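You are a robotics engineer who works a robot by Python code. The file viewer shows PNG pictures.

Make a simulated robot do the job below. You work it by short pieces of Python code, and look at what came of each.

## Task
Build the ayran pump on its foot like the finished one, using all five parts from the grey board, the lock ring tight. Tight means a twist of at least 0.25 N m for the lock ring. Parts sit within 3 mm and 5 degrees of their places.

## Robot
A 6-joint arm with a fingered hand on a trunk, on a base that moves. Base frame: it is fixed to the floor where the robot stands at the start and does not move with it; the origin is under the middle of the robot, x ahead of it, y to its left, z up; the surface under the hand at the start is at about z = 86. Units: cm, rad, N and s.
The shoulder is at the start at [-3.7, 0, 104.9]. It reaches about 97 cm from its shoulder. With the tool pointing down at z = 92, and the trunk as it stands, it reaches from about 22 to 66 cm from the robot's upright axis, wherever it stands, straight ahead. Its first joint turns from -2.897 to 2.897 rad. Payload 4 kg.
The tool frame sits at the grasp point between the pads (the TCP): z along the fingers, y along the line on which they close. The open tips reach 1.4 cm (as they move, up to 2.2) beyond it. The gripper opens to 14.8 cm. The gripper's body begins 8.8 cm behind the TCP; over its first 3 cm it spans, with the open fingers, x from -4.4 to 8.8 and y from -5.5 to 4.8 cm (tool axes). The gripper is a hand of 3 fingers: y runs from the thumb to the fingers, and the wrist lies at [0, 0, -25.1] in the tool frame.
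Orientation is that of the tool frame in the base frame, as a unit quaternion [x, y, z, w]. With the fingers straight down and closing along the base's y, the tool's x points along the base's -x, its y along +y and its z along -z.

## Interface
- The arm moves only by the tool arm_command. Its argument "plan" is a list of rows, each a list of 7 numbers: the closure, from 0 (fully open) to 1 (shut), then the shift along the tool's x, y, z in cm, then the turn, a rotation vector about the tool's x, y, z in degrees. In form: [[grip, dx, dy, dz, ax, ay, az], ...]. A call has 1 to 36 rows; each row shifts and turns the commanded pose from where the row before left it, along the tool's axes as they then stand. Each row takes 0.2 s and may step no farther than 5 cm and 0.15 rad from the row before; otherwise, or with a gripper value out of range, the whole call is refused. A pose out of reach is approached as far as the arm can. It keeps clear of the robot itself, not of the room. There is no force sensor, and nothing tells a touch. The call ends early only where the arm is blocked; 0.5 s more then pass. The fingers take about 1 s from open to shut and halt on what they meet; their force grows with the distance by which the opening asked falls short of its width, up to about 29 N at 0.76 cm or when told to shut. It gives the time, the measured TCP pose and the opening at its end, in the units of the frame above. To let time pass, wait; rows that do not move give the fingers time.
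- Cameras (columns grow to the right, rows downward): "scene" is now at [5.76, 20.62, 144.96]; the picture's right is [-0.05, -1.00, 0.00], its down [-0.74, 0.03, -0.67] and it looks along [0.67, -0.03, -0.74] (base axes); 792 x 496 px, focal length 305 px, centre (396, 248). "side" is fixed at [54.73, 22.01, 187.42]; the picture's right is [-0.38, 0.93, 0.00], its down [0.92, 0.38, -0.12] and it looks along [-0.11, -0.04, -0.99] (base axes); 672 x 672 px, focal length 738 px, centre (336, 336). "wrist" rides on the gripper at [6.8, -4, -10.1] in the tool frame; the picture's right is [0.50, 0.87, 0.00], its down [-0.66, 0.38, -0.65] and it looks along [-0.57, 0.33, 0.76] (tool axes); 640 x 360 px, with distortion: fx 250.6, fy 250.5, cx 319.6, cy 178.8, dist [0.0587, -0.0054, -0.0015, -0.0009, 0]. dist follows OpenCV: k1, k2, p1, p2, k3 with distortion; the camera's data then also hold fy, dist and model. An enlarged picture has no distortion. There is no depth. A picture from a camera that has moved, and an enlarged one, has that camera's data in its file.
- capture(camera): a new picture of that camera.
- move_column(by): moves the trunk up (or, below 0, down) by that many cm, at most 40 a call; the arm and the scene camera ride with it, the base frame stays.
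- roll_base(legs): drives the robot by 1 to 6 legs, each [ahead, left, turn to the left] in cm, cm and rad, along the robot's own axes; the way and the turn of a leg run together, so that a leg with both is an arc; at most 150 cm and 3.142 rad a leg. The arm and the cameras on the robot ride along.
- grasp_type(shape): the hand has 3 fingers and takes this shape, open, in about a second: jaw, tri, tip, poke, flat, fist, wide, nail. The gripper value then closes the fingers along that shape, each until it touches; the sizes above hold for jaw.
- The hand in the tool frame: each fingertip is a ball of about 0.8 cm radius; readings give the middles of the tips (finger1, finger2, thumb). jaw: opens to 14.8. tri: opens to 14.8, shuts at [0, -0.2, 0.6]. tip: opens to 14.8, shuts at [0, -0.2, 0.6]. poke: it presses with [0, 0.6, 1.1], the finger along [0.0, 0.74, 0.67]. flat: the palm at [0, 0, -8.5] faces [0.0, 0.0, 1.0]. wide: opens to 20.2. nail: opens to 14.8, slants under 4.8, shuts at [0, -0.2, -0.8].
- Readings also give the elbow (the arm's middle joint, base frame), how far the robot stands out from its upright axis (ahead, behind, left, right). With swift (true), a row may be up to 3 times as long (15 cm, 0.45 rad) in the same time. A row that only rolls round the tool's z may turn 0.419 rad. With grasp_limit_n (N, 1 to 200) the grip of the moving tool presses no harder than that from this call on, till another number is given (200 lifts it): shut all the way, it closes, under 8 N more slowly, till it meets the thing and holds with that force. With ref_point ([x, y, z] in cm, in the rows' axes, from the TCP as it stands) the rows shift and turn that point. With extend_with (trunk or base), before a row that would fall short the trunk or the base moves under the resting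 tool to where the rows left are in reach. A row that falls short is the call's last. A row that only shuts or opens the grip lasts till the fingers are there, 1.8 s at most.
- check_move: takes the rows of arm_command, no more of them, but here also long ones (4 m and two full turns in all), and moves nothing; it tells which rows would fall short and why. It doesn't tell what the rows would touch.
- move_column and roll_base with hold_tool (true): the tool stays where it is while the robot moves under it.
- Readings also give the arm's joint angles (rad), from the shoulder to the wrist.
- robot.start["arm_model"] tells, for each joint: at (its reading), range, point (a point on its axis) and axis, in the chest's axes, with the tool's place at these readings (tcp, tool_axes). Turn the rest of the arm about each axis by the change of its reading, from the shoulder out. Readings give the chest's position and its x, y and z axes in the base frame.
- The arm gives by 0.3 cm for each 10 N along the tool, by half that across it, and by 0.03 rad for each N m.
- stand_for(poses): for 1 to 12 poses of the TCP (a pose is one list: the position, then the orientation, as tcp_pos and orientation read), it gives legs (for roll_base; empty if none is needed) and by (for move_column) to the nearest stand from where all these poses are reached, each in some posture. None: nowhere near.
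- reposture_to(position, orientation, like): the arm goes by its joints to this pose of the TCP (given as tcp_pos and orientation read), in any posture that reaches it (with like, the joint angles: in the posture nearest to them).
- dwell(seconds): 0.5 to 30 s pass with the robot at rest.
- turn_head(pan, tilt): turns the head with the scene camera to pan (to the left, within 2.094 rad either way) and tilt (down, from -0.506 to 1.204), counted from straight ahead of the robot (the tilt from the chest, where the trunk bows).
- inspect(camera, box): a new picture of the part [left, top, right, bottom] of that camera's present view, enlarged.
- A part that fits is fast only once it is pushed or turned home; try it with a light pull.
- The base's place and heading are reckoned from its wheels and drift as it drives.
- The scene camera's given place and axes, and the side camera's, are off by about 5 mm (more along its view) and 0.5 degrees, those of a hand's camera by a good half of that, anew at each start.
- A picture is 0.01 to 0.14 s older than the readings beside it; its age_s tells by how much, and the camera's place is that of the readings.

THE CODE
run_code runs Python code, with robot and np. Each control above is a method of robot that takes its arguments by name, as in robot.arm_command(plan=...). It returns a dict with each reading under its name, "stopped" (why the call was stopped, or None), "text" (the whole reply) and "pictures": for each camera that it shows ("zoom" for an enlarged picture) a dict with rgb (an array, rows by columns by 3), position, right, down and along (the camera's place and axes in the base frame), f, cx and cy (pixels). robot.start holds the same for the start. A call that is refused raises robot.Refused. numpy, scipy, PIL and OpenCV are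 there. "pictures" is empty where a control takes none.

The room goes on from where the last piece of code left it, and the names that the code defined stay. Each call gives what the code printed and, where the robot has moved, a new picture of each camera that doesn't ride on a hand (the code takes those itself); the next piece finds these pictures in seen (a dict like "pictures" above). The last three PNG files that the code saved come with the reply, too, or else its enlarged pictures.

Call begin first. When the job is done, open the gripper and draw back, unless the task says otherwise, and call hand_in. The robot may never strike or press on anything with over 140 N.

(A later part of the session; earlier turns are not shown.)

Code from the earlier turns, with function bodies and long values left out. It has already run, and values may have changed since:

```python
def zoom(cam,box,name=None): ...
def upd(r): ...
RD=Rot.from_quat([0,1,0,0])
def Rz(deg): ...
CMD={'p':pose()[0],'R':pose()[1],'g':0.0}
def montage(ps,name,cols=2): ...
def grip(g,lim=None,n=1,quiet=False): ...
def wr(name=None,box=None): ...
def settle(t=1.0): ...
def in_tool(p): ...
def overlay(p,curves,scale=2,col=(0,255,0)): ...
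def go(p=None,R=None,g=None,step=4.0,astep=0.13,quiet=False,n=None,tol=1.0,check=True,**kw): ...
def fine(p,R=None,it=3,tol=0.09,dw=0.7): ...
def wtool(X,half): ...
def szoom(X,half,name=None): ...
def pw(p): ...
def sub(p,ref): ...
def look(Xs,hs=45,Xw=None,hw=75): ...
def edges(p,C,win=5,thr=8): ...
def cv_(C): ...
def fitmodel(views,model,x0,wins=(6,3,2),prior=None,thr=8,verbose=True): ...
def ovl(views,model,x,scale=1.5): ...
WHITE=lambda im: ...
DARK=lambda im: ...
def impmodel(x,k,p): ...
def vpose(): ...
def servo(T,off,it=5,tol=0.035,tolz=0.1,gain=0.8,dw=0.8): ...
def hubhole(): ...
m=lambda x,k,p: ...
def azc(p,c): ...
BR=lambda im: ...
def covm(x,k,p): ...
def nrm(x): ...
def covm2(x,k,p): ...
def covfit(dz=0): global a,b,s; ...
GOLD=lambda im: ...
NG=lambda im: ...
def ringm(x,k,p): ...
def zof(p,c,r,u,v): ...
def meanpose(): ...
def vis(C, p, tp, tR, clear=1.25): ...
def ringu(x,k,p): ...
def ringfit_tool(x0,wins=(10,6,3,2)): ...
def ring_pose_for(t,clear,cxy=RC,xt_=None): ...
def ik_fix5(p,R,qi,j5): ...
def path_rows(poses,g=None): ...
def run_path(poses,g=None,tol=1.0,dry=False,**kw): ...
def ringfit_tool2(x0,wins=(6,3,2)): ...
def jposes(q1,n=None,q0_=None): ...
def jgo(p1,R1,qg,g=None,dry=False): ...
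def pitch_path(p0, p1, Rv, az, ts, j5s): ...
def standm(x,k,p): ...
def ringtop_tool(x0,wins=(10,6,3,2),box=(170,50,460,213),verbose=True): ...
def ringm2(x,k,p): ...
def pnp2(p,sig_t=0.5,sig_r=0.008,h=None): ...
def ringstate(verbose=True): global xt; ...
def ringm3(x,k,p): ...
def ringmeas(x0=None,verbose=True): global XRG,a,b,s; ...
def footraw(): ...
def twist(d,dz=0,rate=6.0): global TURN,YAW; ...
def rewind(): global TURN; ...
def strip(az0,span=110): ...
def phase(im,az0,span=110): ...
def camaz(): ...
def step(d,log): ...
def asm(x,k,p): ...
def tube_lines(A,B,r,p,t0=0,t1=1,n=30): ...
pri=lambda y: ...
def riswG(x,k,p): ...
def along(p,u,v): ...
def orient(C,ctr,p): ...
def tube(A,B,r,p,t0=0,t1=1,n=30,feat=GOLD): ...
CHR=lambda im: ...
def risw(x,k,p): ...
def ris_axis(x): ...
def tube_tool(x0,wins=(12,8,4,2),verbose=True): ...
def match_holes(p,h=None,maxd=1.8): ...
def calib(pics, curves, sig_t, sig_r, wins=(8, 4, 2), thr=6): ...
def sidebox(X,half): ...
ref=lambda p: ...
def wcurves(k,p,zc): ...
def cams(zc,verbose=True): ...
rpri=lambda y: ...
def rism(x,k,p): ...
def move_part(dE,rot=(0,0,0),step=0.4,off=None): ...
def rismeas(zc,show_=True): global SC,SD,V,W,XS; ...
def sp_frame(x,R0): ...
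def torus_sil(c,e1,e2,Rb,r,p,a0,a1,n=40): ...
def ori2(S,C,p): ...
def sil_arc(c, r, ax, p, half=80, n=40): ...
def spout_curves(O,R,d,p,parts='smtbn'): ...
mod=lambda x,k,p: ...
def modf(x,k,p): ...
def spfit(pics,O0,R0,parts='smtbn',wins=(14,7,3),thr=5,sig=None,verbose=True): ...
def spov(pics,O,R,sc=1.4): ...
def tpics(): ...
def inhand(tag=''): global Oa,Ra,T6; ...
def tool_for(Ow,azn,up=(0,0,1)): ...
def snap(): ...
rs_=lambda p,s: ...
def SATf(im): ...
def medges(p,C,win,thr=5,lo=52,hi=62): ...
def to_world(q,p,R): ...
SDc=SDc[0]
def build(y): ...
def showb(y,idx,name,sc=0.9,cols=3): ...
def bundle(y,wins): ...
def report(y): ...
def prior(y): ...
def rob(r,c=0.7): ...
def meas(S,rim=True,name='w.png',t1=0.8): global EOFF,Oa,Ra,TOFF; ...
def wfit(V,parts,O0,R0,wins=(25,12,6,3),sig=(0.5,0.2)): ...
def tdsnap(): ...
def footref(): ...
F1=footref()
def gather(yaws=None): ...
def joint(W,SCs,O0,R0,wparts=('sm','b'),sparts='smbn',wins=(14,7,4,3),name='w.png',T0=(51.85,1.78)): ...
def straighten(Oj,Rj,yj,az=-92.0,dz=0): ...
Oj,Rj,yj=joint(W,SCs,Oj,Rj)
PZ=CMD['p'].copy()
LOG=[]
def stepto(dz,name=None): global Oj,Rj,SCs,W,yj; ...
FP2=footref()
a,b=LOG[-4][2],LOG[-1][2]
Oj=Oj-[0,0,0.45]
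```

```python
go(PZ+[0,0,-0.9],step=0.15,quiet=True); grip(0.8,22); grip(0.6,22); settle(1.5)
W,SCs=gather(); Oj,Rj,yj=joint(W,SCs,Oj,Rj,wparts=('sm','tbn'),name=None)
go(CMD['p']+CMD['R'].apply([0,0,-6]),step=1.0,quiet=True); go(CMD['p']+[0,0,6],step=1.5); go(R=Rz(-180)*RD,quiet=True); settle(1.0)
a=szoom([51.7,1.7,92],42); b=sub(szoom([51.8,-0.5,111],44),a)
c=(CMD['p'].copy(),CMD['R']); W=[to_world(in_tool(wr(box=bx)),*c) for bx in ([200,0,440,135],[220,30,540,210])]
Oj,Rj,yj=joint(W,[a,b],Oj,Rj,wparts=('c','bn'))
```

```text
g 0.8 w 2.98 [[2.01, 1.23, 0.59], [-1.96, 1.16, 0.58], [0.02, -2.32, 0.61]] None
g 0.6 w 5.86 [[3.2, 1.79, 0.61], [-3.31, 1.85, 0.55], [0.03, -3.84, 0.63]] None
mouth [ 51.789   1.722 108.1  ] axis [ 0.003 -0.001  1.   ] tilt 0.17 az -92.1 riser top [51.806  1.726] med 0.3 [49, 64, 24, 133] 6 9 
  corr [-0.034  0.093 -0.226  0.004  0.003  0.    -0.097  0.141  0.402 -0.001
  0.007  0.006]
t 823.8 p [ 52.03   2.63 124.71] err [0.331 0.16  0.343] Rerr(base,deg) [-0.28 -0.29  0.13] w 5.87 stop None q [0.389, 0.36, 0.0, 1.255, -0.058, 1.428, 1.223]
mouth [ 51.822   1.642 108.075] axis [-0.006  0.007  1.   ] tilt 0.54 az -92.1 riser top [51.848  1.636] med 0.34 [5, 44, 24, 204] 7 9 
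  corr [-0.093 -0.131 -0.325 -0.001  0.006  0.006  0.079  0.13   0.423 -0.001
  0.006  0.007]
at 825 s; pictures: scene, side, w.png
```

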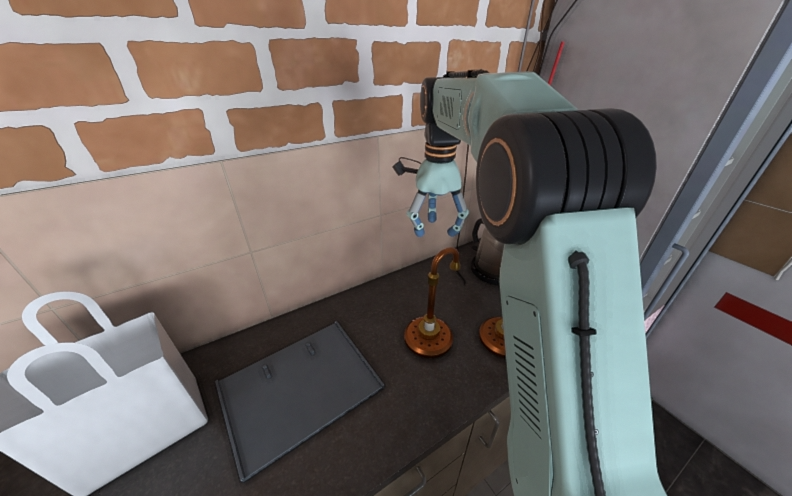

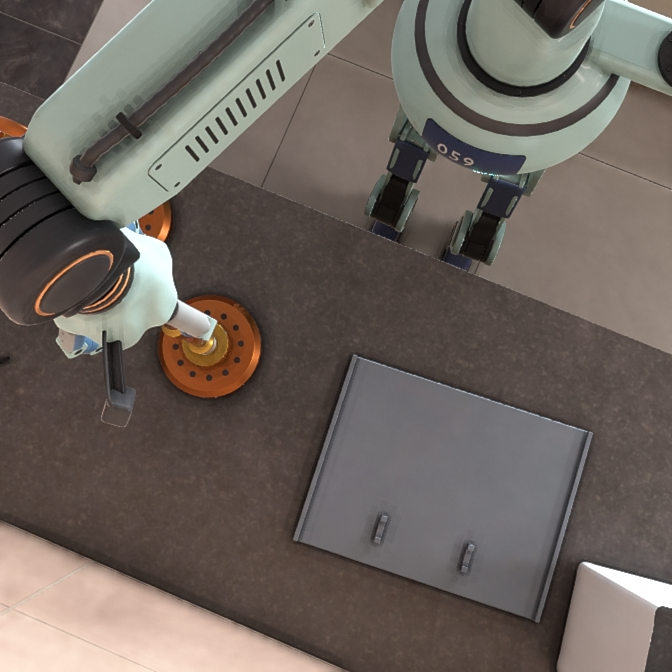

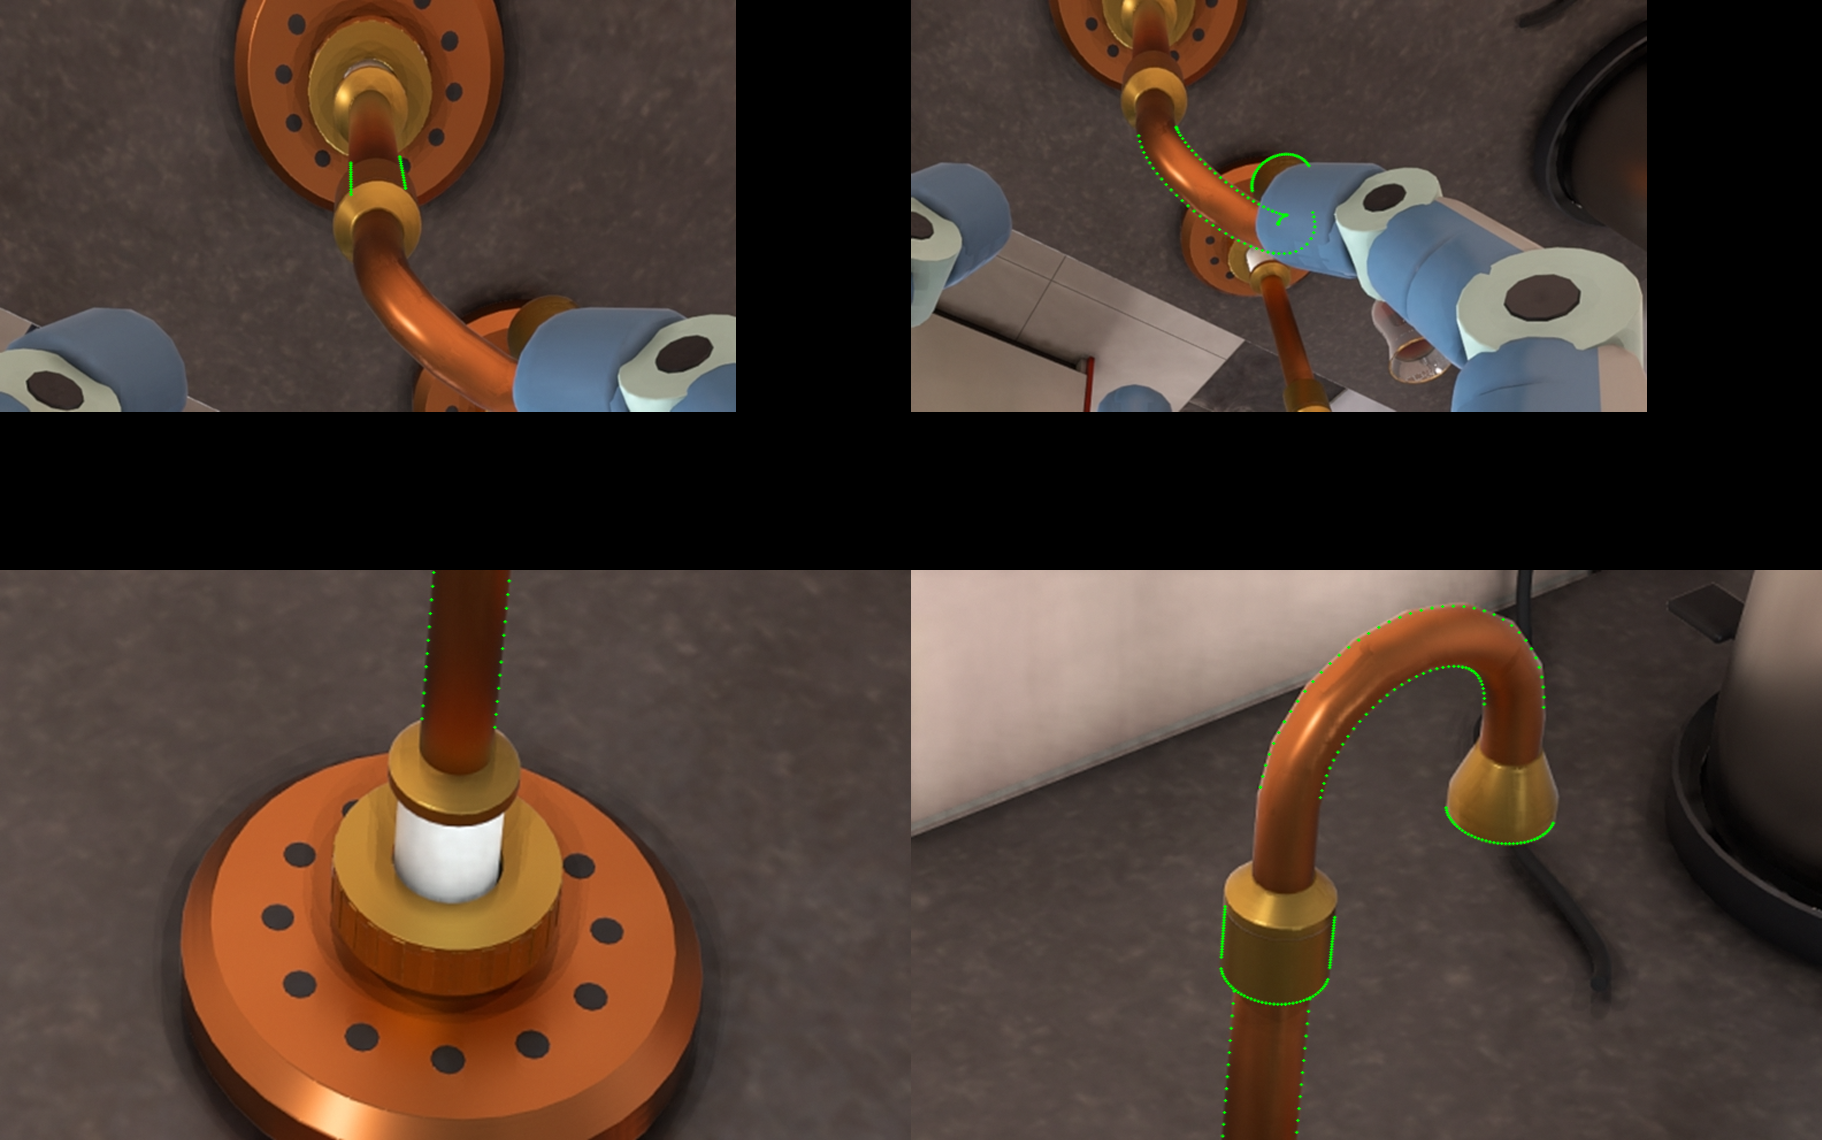

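```python
go([52,27,124],Rz(-180)*RD,step=3,quiet=True); go([50,30,116],Rz(-165)*RD,g=0.0,step=3,quiet=True); settle(8)
w=wr(); sd=zoom('side',[0,90,320,410])
# a wrist view along the counter, with both pumps in it
go(R=Rz(-120)*RD,quiet=True); settle(0.6); w2=wr()
upd(robot.turn_head(pan=-0.7,tilt=0.6)); settle(0.6)
a=szoom([51.7,0,101],110)
montage([sd,a,w,w2],'w.png',2)
Vs=[sub(zoom('side',[110,250,250,390]),SDc)]
Of,Rf=wfit(Vs,['bc'],Oj,Rj,wins=(8,4,3),sig=(0.1,0.02))
```

```text
mouth [ 51.781   1.671 108.13 ] axis [0.02  0.019 1.   ] tilt 1.58 az -92.7 med 0.4 [47]
at 841 s; pictures: scene, side, w.png
```

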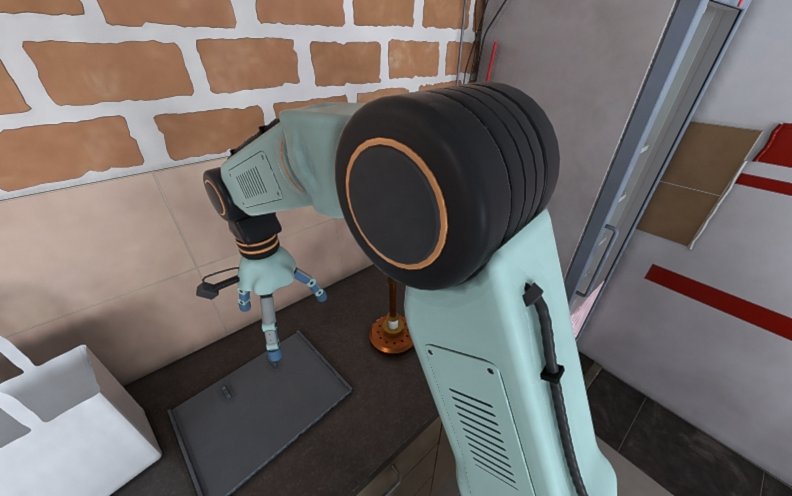

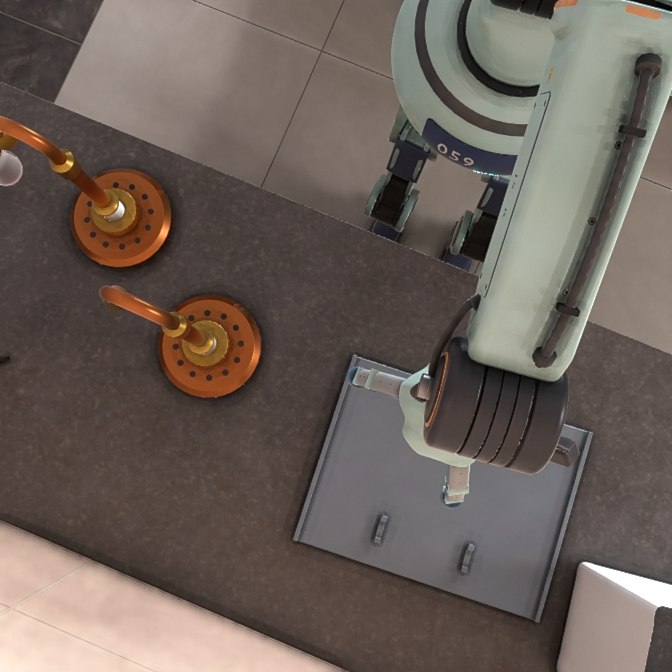

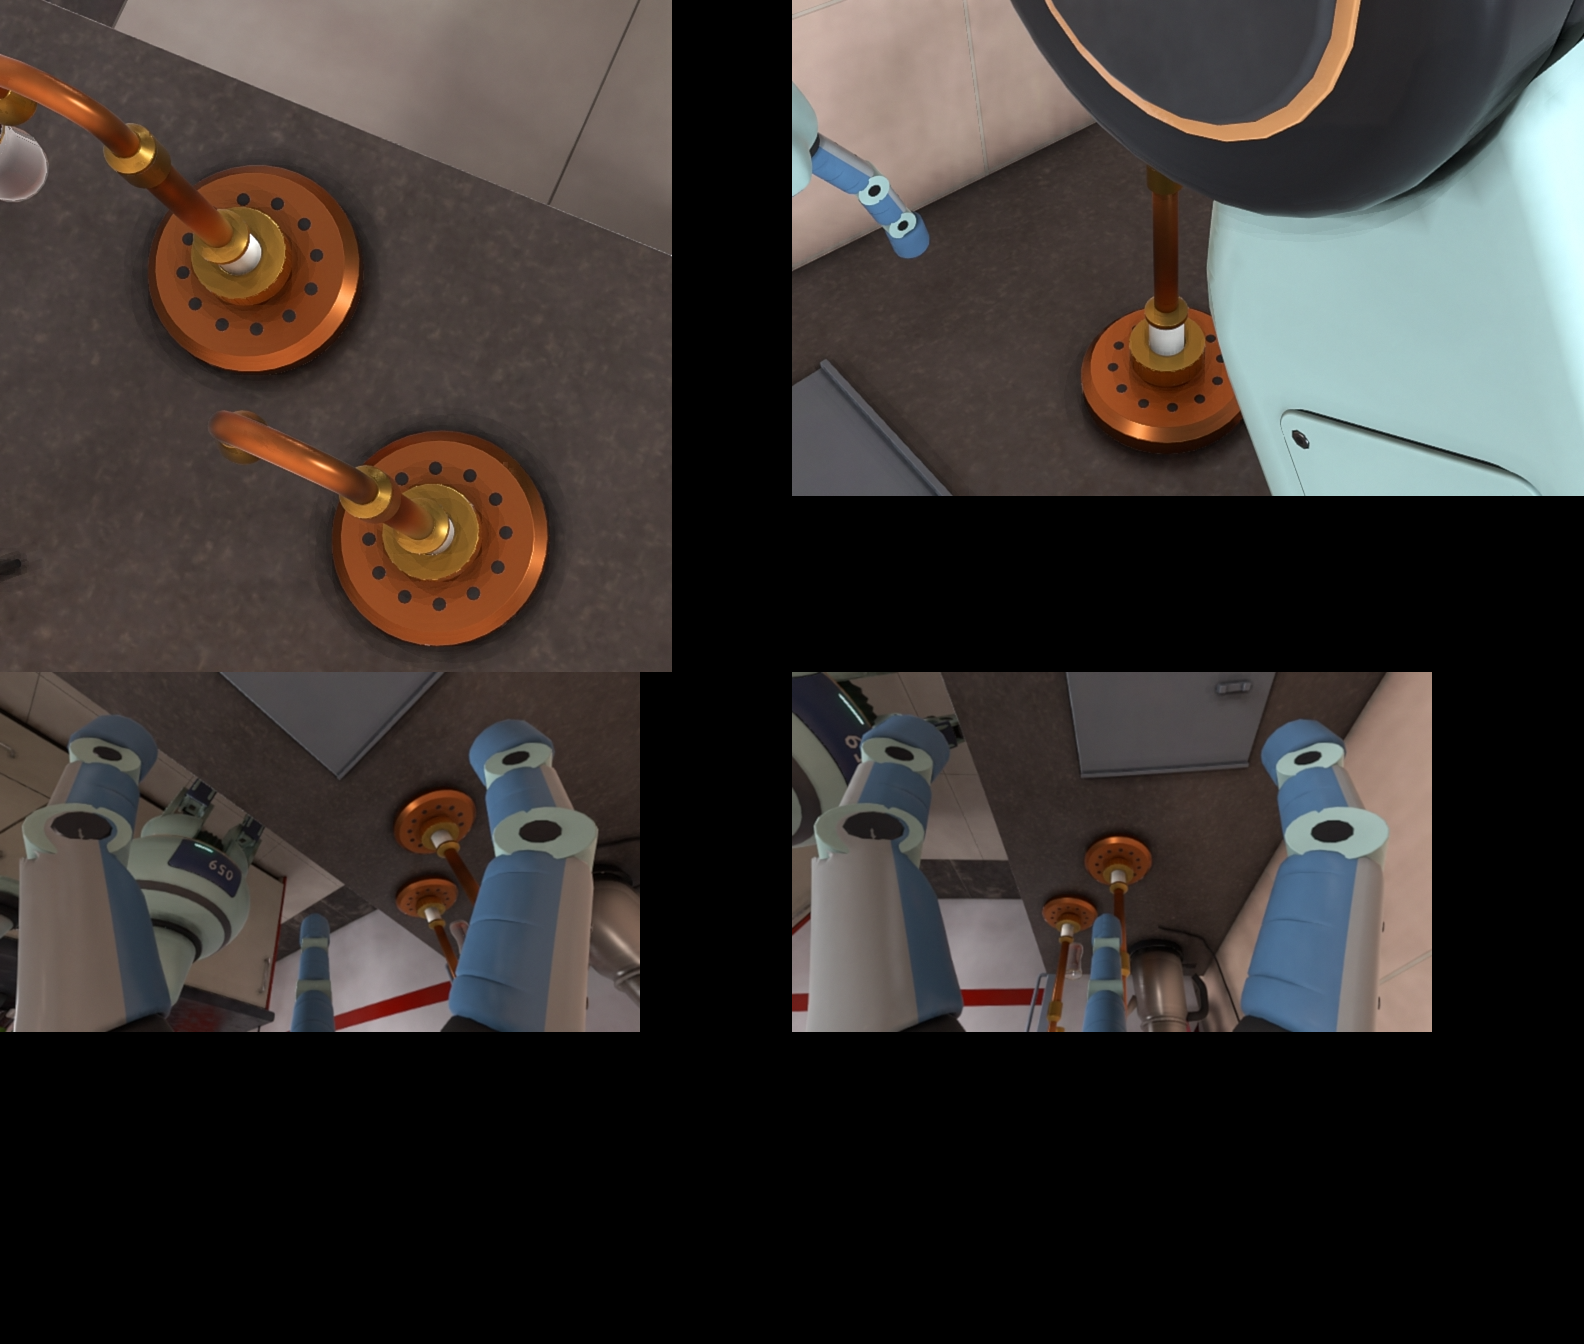

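Request:
hand_in()

```text
Handed in.
```

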